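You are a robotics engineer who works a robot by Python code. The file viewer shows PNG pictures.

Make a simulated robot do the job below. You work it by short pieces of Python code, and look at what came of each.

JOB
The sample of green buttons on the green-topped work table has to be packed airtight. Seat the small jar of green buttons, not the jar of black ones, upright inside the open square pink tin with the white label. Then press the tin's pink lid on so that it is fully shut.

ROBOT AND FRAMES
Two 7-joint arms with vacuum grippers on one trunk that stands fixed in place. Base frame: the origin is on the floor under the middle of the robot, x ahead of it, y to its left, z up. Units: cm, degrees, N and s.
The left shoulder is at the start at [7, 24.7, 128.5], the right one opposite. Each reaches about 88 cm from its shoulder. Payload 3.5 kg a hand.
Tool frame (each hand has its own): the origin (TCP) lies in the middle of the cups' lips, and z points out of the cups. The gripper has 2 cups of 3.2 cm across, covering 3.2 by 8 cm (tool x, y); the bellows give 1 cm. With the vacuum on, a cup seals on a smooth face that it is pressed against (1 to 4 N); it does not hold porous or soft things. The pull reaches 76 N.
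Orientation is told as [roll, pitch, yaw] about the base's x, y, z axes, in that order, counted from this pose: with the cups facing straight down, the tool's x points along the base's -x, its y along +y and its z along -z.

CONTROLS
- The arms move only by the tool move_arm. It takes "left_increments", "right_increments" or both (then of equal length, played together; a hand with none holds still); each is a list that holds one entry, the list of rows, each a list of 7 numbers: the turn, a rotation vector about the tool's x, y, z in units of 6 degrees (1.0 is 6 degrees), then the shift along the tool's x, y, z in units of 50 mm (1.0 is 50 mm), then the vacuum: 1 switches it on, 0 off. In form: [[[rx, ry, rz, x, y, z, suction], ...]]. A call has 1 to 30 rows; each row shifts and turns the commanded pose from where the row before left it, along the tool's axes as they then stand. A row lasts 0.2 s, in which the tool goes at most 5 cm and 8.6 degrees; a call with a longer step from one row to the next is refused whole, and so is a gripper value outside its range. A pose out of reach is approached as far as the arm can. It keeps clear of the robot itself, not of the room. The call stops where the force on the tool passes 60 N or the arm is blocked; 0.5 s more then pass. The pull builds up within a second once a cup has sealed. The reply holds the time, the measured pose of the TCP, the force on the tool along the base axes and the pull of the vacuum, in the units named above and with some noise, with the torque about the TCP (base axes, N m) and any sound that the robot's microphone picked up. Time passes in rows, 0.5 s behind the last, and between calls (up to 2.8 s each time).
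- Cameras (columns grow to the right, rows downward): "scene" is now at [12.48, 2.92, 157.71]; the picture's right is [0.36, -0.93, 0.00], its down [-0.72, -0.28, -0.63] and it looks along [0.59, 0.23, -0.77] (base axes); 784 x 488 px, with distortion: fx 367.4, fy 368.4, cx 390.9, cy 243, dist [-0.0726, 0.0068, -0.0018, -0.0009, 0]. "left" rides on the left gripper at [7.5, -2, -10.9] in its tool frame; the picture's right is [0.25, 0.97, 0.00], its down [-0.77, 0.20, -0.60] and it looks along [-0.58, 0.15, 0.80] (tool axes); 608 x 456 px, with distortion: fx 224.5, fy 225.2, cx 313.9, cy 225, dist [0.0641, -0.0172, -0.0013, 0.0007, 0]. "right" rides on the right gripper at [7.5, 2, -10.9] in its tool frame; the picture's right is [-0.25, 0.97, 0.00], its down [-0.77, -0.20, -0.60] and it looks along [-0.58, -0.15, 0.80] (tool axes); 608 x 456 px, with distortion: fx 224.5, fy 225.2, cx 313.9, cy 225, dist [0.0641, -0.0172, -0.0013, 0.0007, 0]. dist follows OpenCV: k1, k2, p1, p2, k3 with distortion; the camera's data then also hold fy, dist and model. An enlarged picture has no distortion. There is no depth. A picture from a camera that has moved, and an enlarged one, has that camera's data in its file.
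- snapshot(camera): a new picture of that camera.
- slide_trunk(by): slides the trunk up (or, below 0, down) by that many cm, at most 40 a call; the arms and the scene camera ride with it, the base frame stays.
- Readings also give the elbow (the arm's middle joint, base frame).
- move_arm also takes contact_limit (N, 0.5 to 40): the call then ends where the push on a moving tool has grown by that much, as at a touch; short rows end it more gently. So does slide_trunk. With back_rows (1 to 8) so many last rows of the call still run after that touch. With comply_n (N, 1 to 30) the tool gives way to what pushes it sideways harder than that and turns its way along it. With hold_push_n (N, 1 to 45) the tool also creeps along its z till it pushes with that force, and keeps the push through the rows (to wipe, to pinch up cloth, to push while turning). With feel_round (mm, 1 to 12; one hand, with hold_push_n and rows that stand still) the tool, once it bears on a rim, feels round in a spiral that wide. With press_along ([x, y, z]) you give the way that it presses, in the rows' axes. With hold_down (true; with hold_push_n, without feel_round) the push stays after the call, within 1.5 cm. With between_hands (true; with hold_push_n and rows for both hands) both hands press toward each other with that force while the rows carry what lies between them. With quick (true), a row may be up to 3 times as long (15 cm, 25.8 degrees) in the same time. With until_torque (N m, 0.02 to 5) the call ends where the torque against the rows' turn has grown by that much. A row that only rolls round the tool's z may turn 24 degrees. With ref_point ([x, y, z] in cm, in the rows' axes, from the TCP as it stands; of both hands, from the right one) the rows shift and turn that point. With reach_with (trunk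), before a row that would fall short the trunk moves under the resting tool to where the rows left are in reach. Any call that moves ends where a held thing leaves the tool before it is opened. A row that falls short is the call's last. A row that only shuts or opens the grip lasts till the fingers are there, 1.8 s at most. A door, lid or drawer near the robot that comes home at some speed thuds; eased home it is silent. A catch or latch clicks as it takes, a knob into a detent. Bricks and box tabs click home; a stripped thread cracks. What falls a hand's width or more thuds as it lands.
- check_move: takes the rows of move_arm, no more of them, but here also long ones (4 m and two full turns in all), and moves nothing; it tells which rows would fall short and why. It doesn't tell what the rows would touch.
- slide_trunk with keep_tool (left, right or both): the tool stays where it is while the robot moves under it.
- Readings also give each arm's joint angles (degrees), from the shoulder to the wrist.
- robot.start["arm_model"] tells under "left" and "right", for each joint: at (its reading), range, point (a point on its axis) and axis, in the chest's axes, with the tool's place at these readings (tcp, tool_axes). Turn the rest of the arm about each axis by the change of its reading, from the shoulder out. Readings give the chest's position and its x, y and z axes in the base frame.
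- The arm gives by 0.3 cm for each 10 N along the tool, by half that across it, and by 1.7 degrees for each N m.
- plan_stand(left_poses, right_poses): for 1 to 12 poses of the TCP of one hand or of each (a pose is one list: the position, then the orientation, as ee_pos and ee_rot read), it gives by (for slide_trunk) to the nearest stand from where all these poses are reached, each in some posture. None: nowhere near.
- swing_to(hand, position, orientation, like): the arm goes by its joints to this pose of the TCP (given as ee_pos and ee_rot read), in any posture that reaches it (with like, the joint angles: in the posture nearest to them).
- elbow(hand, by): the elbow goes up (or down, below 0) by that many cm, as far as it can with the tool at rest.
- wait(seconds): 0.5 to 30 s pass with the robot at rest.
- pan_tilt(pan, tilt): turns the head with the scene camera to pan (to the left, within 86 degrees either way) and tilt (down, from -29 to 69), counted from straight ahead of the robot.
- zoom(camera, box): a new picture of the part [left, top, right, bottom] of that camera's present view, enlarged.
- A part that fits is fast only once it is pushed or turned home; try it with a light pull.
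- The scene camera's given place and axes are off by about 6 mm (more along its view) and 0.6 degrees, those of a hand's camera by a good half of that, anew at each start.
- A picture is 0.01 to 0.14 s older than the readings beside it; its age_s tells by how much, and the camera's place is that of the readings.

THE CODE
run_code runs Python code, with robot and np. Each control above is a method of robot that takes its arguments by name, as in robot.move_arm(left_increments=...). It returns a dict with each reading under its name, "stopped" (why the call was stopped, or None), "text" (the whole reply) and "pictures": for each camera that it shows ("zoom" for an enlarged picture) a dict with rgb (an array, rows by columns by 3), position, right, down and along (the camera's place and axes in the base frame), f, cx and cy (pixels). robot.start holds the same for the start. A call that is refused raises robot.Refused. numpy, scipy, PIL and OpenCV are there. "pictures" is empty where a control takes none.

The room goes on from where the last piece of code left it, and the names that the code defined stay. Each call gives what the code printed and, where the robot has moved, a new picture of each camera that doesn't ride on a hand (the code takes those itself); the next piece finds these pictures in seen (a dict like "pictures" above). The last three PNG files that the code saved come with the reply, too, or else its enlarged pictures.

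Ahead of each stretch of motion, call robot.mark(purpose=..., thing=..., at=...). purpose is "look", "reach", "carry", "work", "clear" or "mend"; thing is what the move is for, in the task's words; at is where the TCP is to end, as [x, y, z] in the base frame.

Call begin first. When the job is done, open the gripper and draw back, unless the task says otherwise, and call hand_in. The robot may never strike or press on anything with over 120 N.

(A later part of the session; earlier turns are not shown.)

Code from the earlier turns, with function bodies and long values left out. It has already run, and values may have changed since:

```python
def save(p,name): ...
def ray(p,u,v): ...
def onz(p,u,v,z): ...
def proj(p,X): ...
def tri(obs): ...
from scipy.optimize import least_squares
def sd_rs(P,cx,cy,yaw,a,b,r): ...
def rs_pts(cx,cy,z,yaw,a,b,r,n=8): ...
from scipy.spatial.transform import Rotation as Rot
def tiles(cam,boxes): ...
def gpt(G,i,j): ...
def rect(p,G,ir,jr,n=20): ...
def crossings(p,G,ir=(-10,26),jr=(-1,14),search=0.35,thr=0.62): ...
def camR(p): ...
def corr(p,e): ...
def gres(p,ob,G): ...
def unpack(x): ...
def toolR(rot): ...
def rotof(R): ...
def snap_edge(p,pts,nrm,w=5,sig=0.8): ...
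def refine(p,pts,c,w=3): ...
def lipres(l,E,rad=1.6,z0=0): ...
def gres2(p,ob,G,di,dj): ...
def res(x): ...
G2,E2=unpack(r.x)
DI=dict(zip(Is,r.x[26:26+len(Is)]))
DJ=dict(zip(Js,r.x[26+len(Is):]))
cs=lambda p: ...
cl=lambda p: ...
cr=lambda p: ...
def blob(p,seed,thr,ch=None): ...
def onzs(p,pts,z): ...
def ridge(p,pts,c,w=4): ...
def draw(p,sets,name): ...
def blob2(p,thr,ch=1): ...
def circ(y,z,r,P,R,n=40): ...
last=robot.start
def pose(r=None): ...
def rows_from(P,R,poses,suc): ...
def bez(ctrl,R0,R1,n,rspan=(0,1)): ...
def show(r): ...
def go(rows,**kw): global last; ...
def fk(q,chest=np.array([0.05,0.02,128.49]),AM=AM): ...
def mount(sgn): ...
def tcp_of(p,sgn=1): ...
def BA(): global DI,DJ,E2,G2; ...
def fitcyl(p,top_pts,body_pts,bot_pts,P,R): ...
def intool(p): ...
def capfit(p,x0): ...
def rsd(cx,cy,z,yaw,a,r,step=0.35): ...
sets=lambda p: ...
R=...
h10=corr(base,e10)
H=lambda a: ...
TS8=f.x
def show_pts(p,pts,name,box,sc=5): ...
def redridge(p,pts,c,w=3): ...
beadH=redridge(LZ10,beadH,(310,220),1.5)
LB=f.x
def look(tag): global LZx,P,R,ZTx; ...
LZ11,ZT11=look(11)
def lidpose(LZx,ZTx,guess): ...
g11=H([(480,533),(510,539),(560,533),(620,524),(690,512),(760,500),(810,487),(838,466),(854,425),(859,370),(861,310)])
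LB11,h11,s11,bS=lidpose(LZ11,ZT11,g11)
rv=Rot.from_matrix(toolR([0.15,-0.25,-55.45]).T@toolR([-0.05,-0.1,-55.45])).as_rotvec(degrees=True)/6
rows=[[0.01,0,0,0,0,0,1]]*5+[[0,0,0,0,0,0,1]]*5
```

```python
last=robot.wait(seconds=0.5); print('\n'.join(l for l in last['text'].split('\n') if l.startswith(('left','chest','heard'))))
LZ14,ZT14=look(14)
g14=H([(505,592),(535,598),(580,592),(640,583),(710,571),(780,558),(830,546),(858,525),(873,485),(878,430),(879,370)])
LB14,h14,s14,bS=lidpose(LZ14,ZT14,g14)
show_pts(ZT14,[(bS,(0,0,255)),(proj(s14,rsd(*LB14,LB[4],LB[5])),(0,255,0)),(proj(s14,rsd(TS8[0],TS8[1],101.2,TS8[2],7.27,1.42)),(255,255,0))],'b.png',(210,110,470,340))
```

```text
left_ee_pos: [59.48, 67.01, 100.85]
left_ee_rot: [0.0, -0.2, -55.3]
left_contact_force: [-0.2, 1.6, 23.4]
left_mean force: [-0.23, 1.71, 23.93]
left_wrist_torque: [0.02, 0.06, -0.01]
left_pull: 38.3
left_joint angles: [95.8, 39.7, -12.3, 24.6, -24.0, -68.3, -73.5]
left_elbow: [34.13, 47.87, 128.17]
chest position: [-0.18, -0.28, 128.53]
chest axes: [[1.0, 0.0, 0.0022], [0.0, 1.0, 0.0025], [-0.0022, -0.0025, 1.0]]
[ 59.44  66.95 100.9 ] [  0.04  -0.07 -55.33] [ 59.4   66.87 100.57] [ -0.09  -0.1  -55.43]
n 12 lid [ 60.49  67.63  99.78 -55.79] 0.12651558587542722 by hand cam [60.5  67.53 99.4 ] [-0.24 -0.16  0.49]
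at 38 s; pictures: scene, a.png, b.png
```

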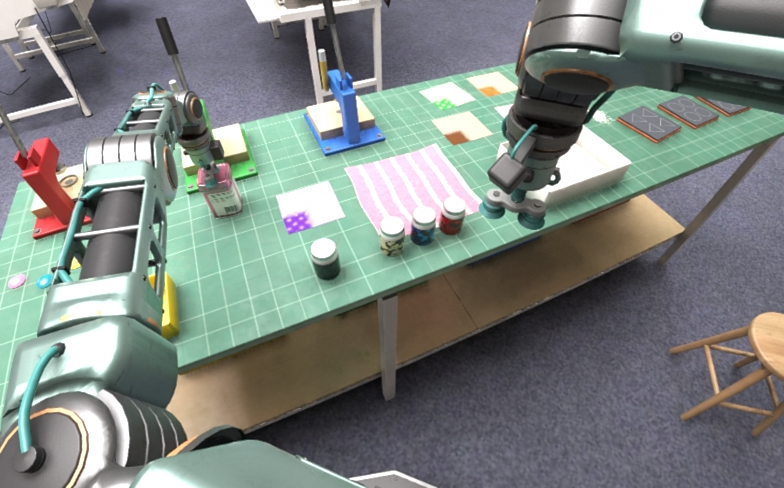

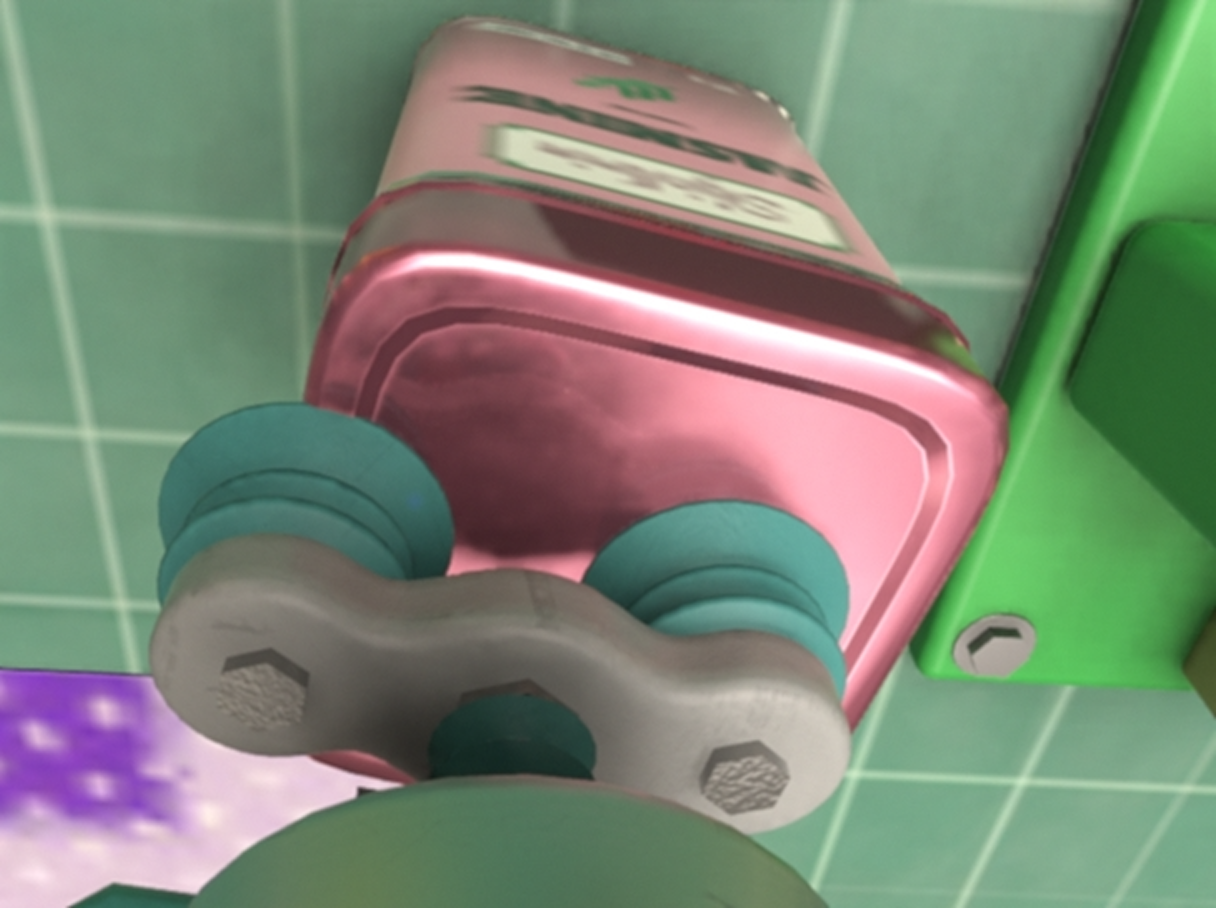

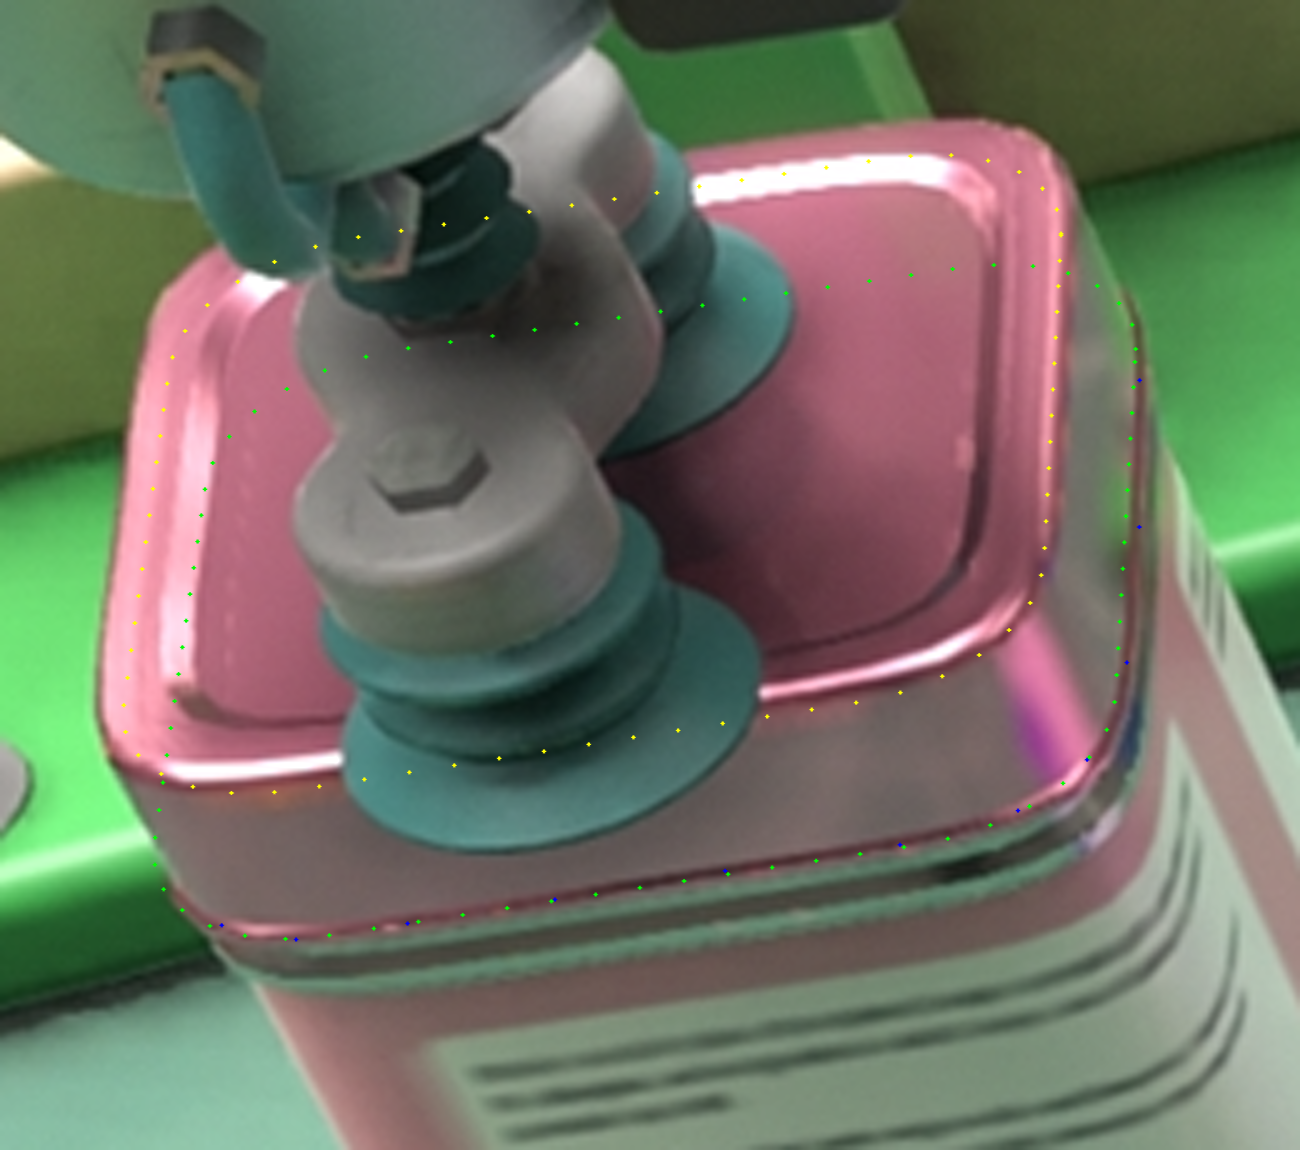

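```python
robot.mark(purpose='work',thing="tin's pink lid (light pull check)",at=[59.46,66.95,101.7])
rows=[[0,0,0,0,0,-0.3/5,1]]*4+[[0,0,0,0,0,-0.17/5,1]]*3+[[0,0,0,0,0,0,1]]*3
go(rows)
LZ15,ZT15=look(15)
```

```text
clock: 40.4
left_ee_pos: [59.35, 67.2, 100.83]
left_ee_rot: [-0.9, 0.1, -55.3]
left_contact_force: [-0.3, 0.3, -3.4]
left_mean force: [-0.81, -0.22, -3.46]
left_wrist_torque: [-0.09, 0.15, 0.01]
left_pull: 37.6
left_joint angles: [97.1, 39.6, -13.3, 25.8, -24.6, -68.8, -73.1]
left_elbow: [34.24, 48.11, 129.04]
left joints allow a turn about the tool's z of: [110.0, -300.0]
chest position: [0.11, 0.24, 128.53]
[ 59.35  67.07 100.98] [ -0.98   0.05 -55.32] [ 59.42  67.27 101.09] [ -0.83  -0.03 -55.42]
at 40 s; pictures: scene, a.png, b.png
```

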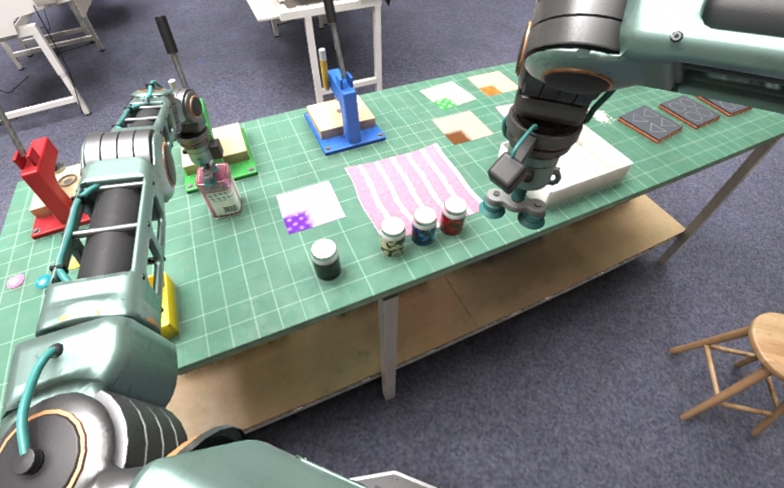

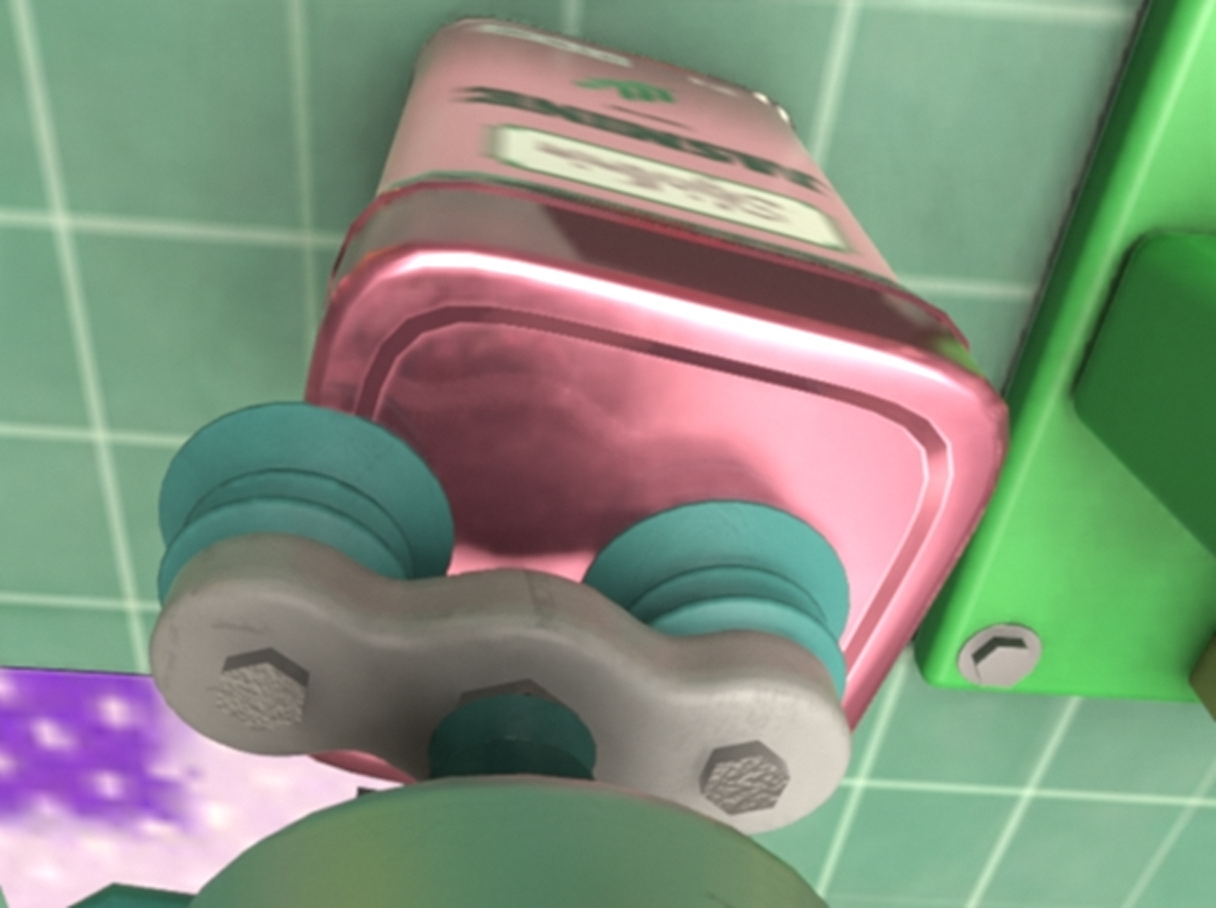

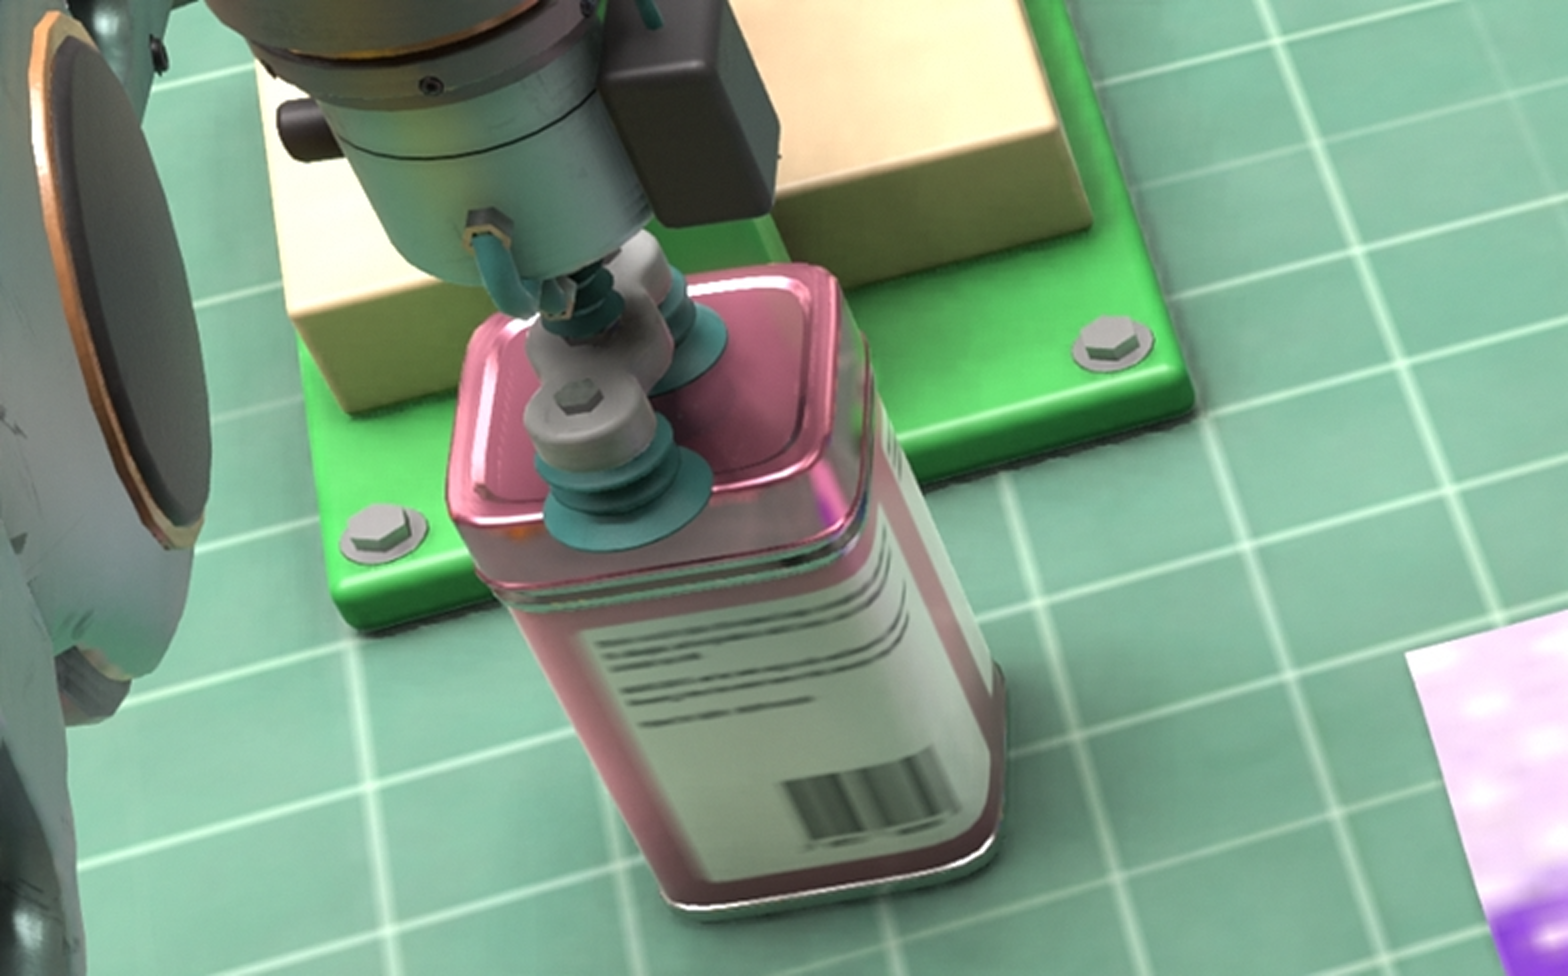

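```python
END=np.array([50.,59.,115.])
robot.mark(purpose='clear',thing='shut pink tin',at=[float(v) for v in END])
go([[-0.025,0,0,0,0,0.15/5,1]]*2+[[0,0,0,0,0,0,1],[0,0,0,0,0,0,0]])
if last['left_pull']<1:
    Pc=np.array([59.4,67.1,100.85]); Rc=toolR([-0.3,0,-55.3])
    path=bez([Pc,Pc+[0,0,7],Pc+[-2,-2,12],END],Rc,toolR([0,0,-55.3]),11)
    go(rows_from(Pc,Rc,path,0))
    ZF=robot.zoom(camera='scene',box=[160,142,290,223])['pictures']['zoom']; draw(ZF,[],'b.png')
    LF=robot.snapshot(camera='left')['pictures']['left']; c=proj(cl(LF),[60.4,67.6,97])[0]
    LZF=robot.zoom(camera='left',box=[int(c[0]-90),int(c[1]-68),int(c[0]+90),int(c[1]+68)])['pictures']['zoom']; draw(LZF,[],'a.png')
    save(robot.zoom(camera='scene',box=[290,180,490,300])['pictures']['zoom'],'c.png')
```

```text
clock: 41.5
left_ee_pos: [59.33, 66.96, 100.99]
left_ee_rot: [0.1, -0.1, -55.6]
left_contact_force: [-0.7, -0.6, 4.1]
left_mean force: [-1.33, -0.85, 1.55]
left_wrist_torque: [0.01, 0.03, -0.01]
left_pull: 0.0
left_joint angles: [98.1, 39.3, -15.0, 27.6, -25.7, -66.7, -72.4]
left_elbow: [34.36, 48.01, 129.35]
left joints allow a turn about the tool's z of: [110.0, -300.0]
chest position: [-0.01, -0.03, 128.54]
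clock: 44.0
left_ee_pos: [49.97, 58.98, 114.94]
left_ee_rot: [0.1, -0.2, -55.6]
left_contact_force: [-0.2, 0.2, -0.1]
left_wrist_torque: [-0.02, -0.03, 0.01]
left_pull: 0.1
left_joint angles: [134.3, 17.1, -48.9, 82.3, -37.4, -48.2, -72.4]
left_elbow: [32.44, 37.49, 150.55]
left joints allow a turn about the tool's z of: [120.0, -310.0]
chest position: [-0.08, -0.01, 128.48]
at 44 s; pictures: scene, b.png, a.png, c.png
```

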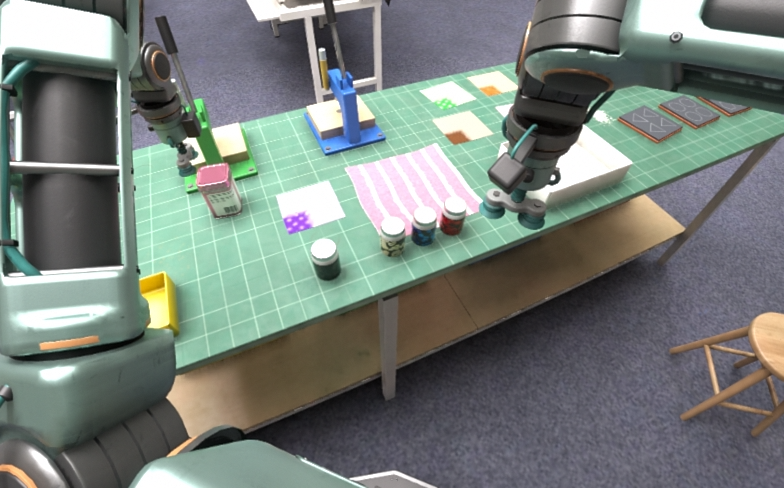

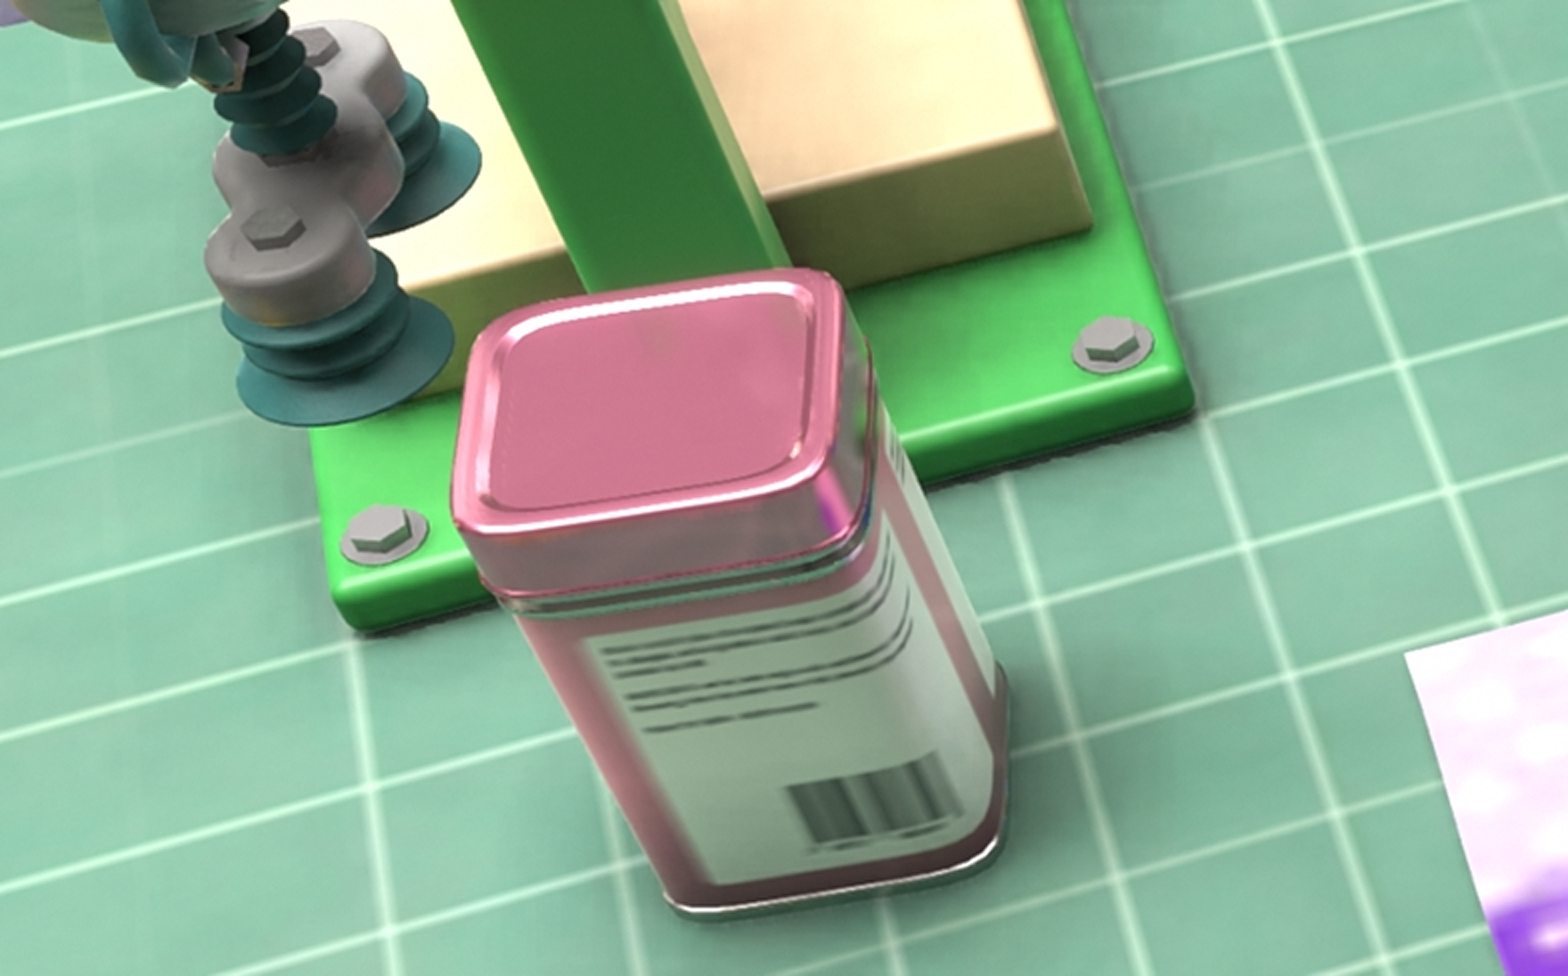

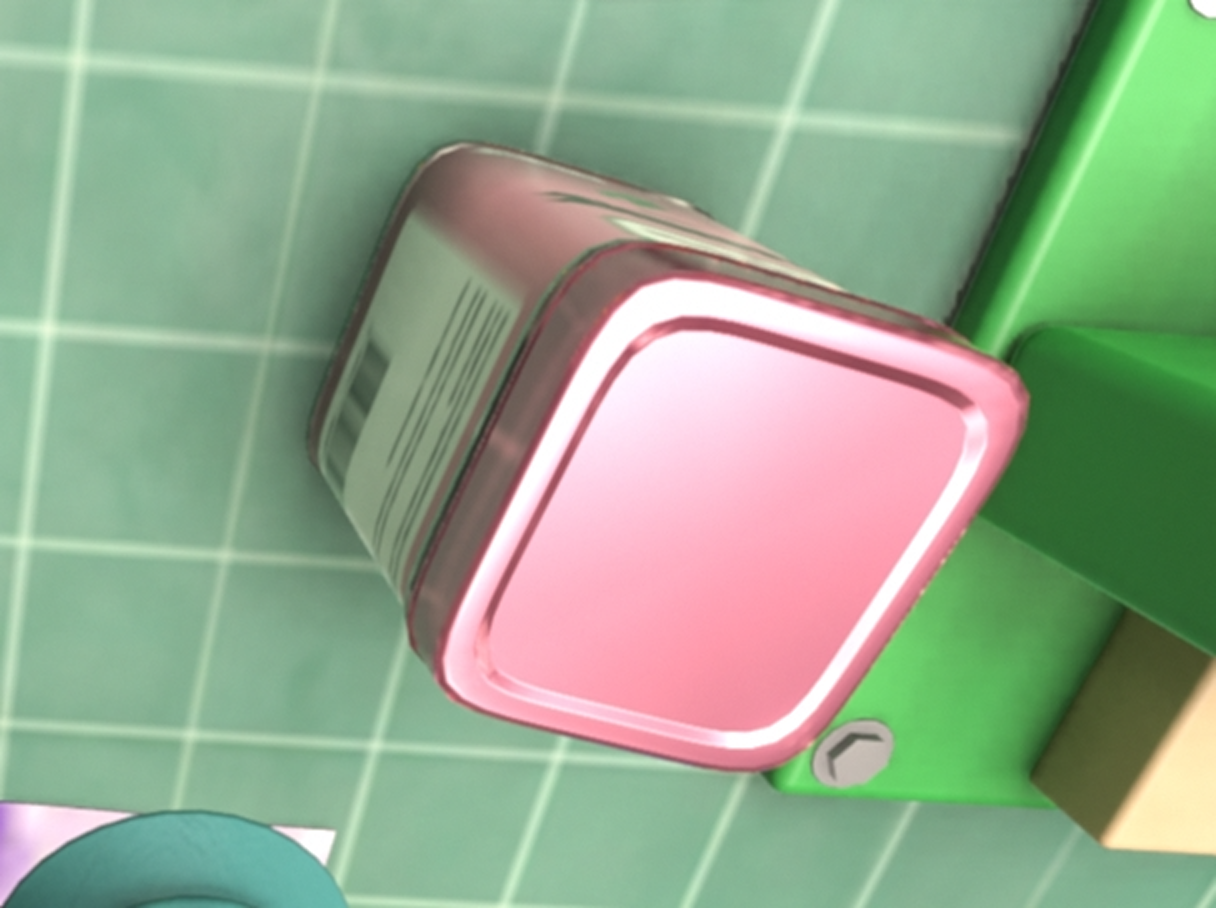

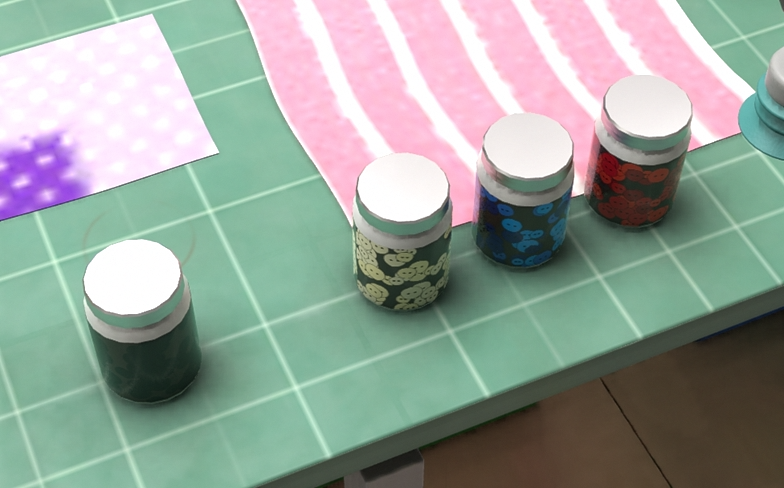

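Request:
hand_in()

```text
Handed in.
```

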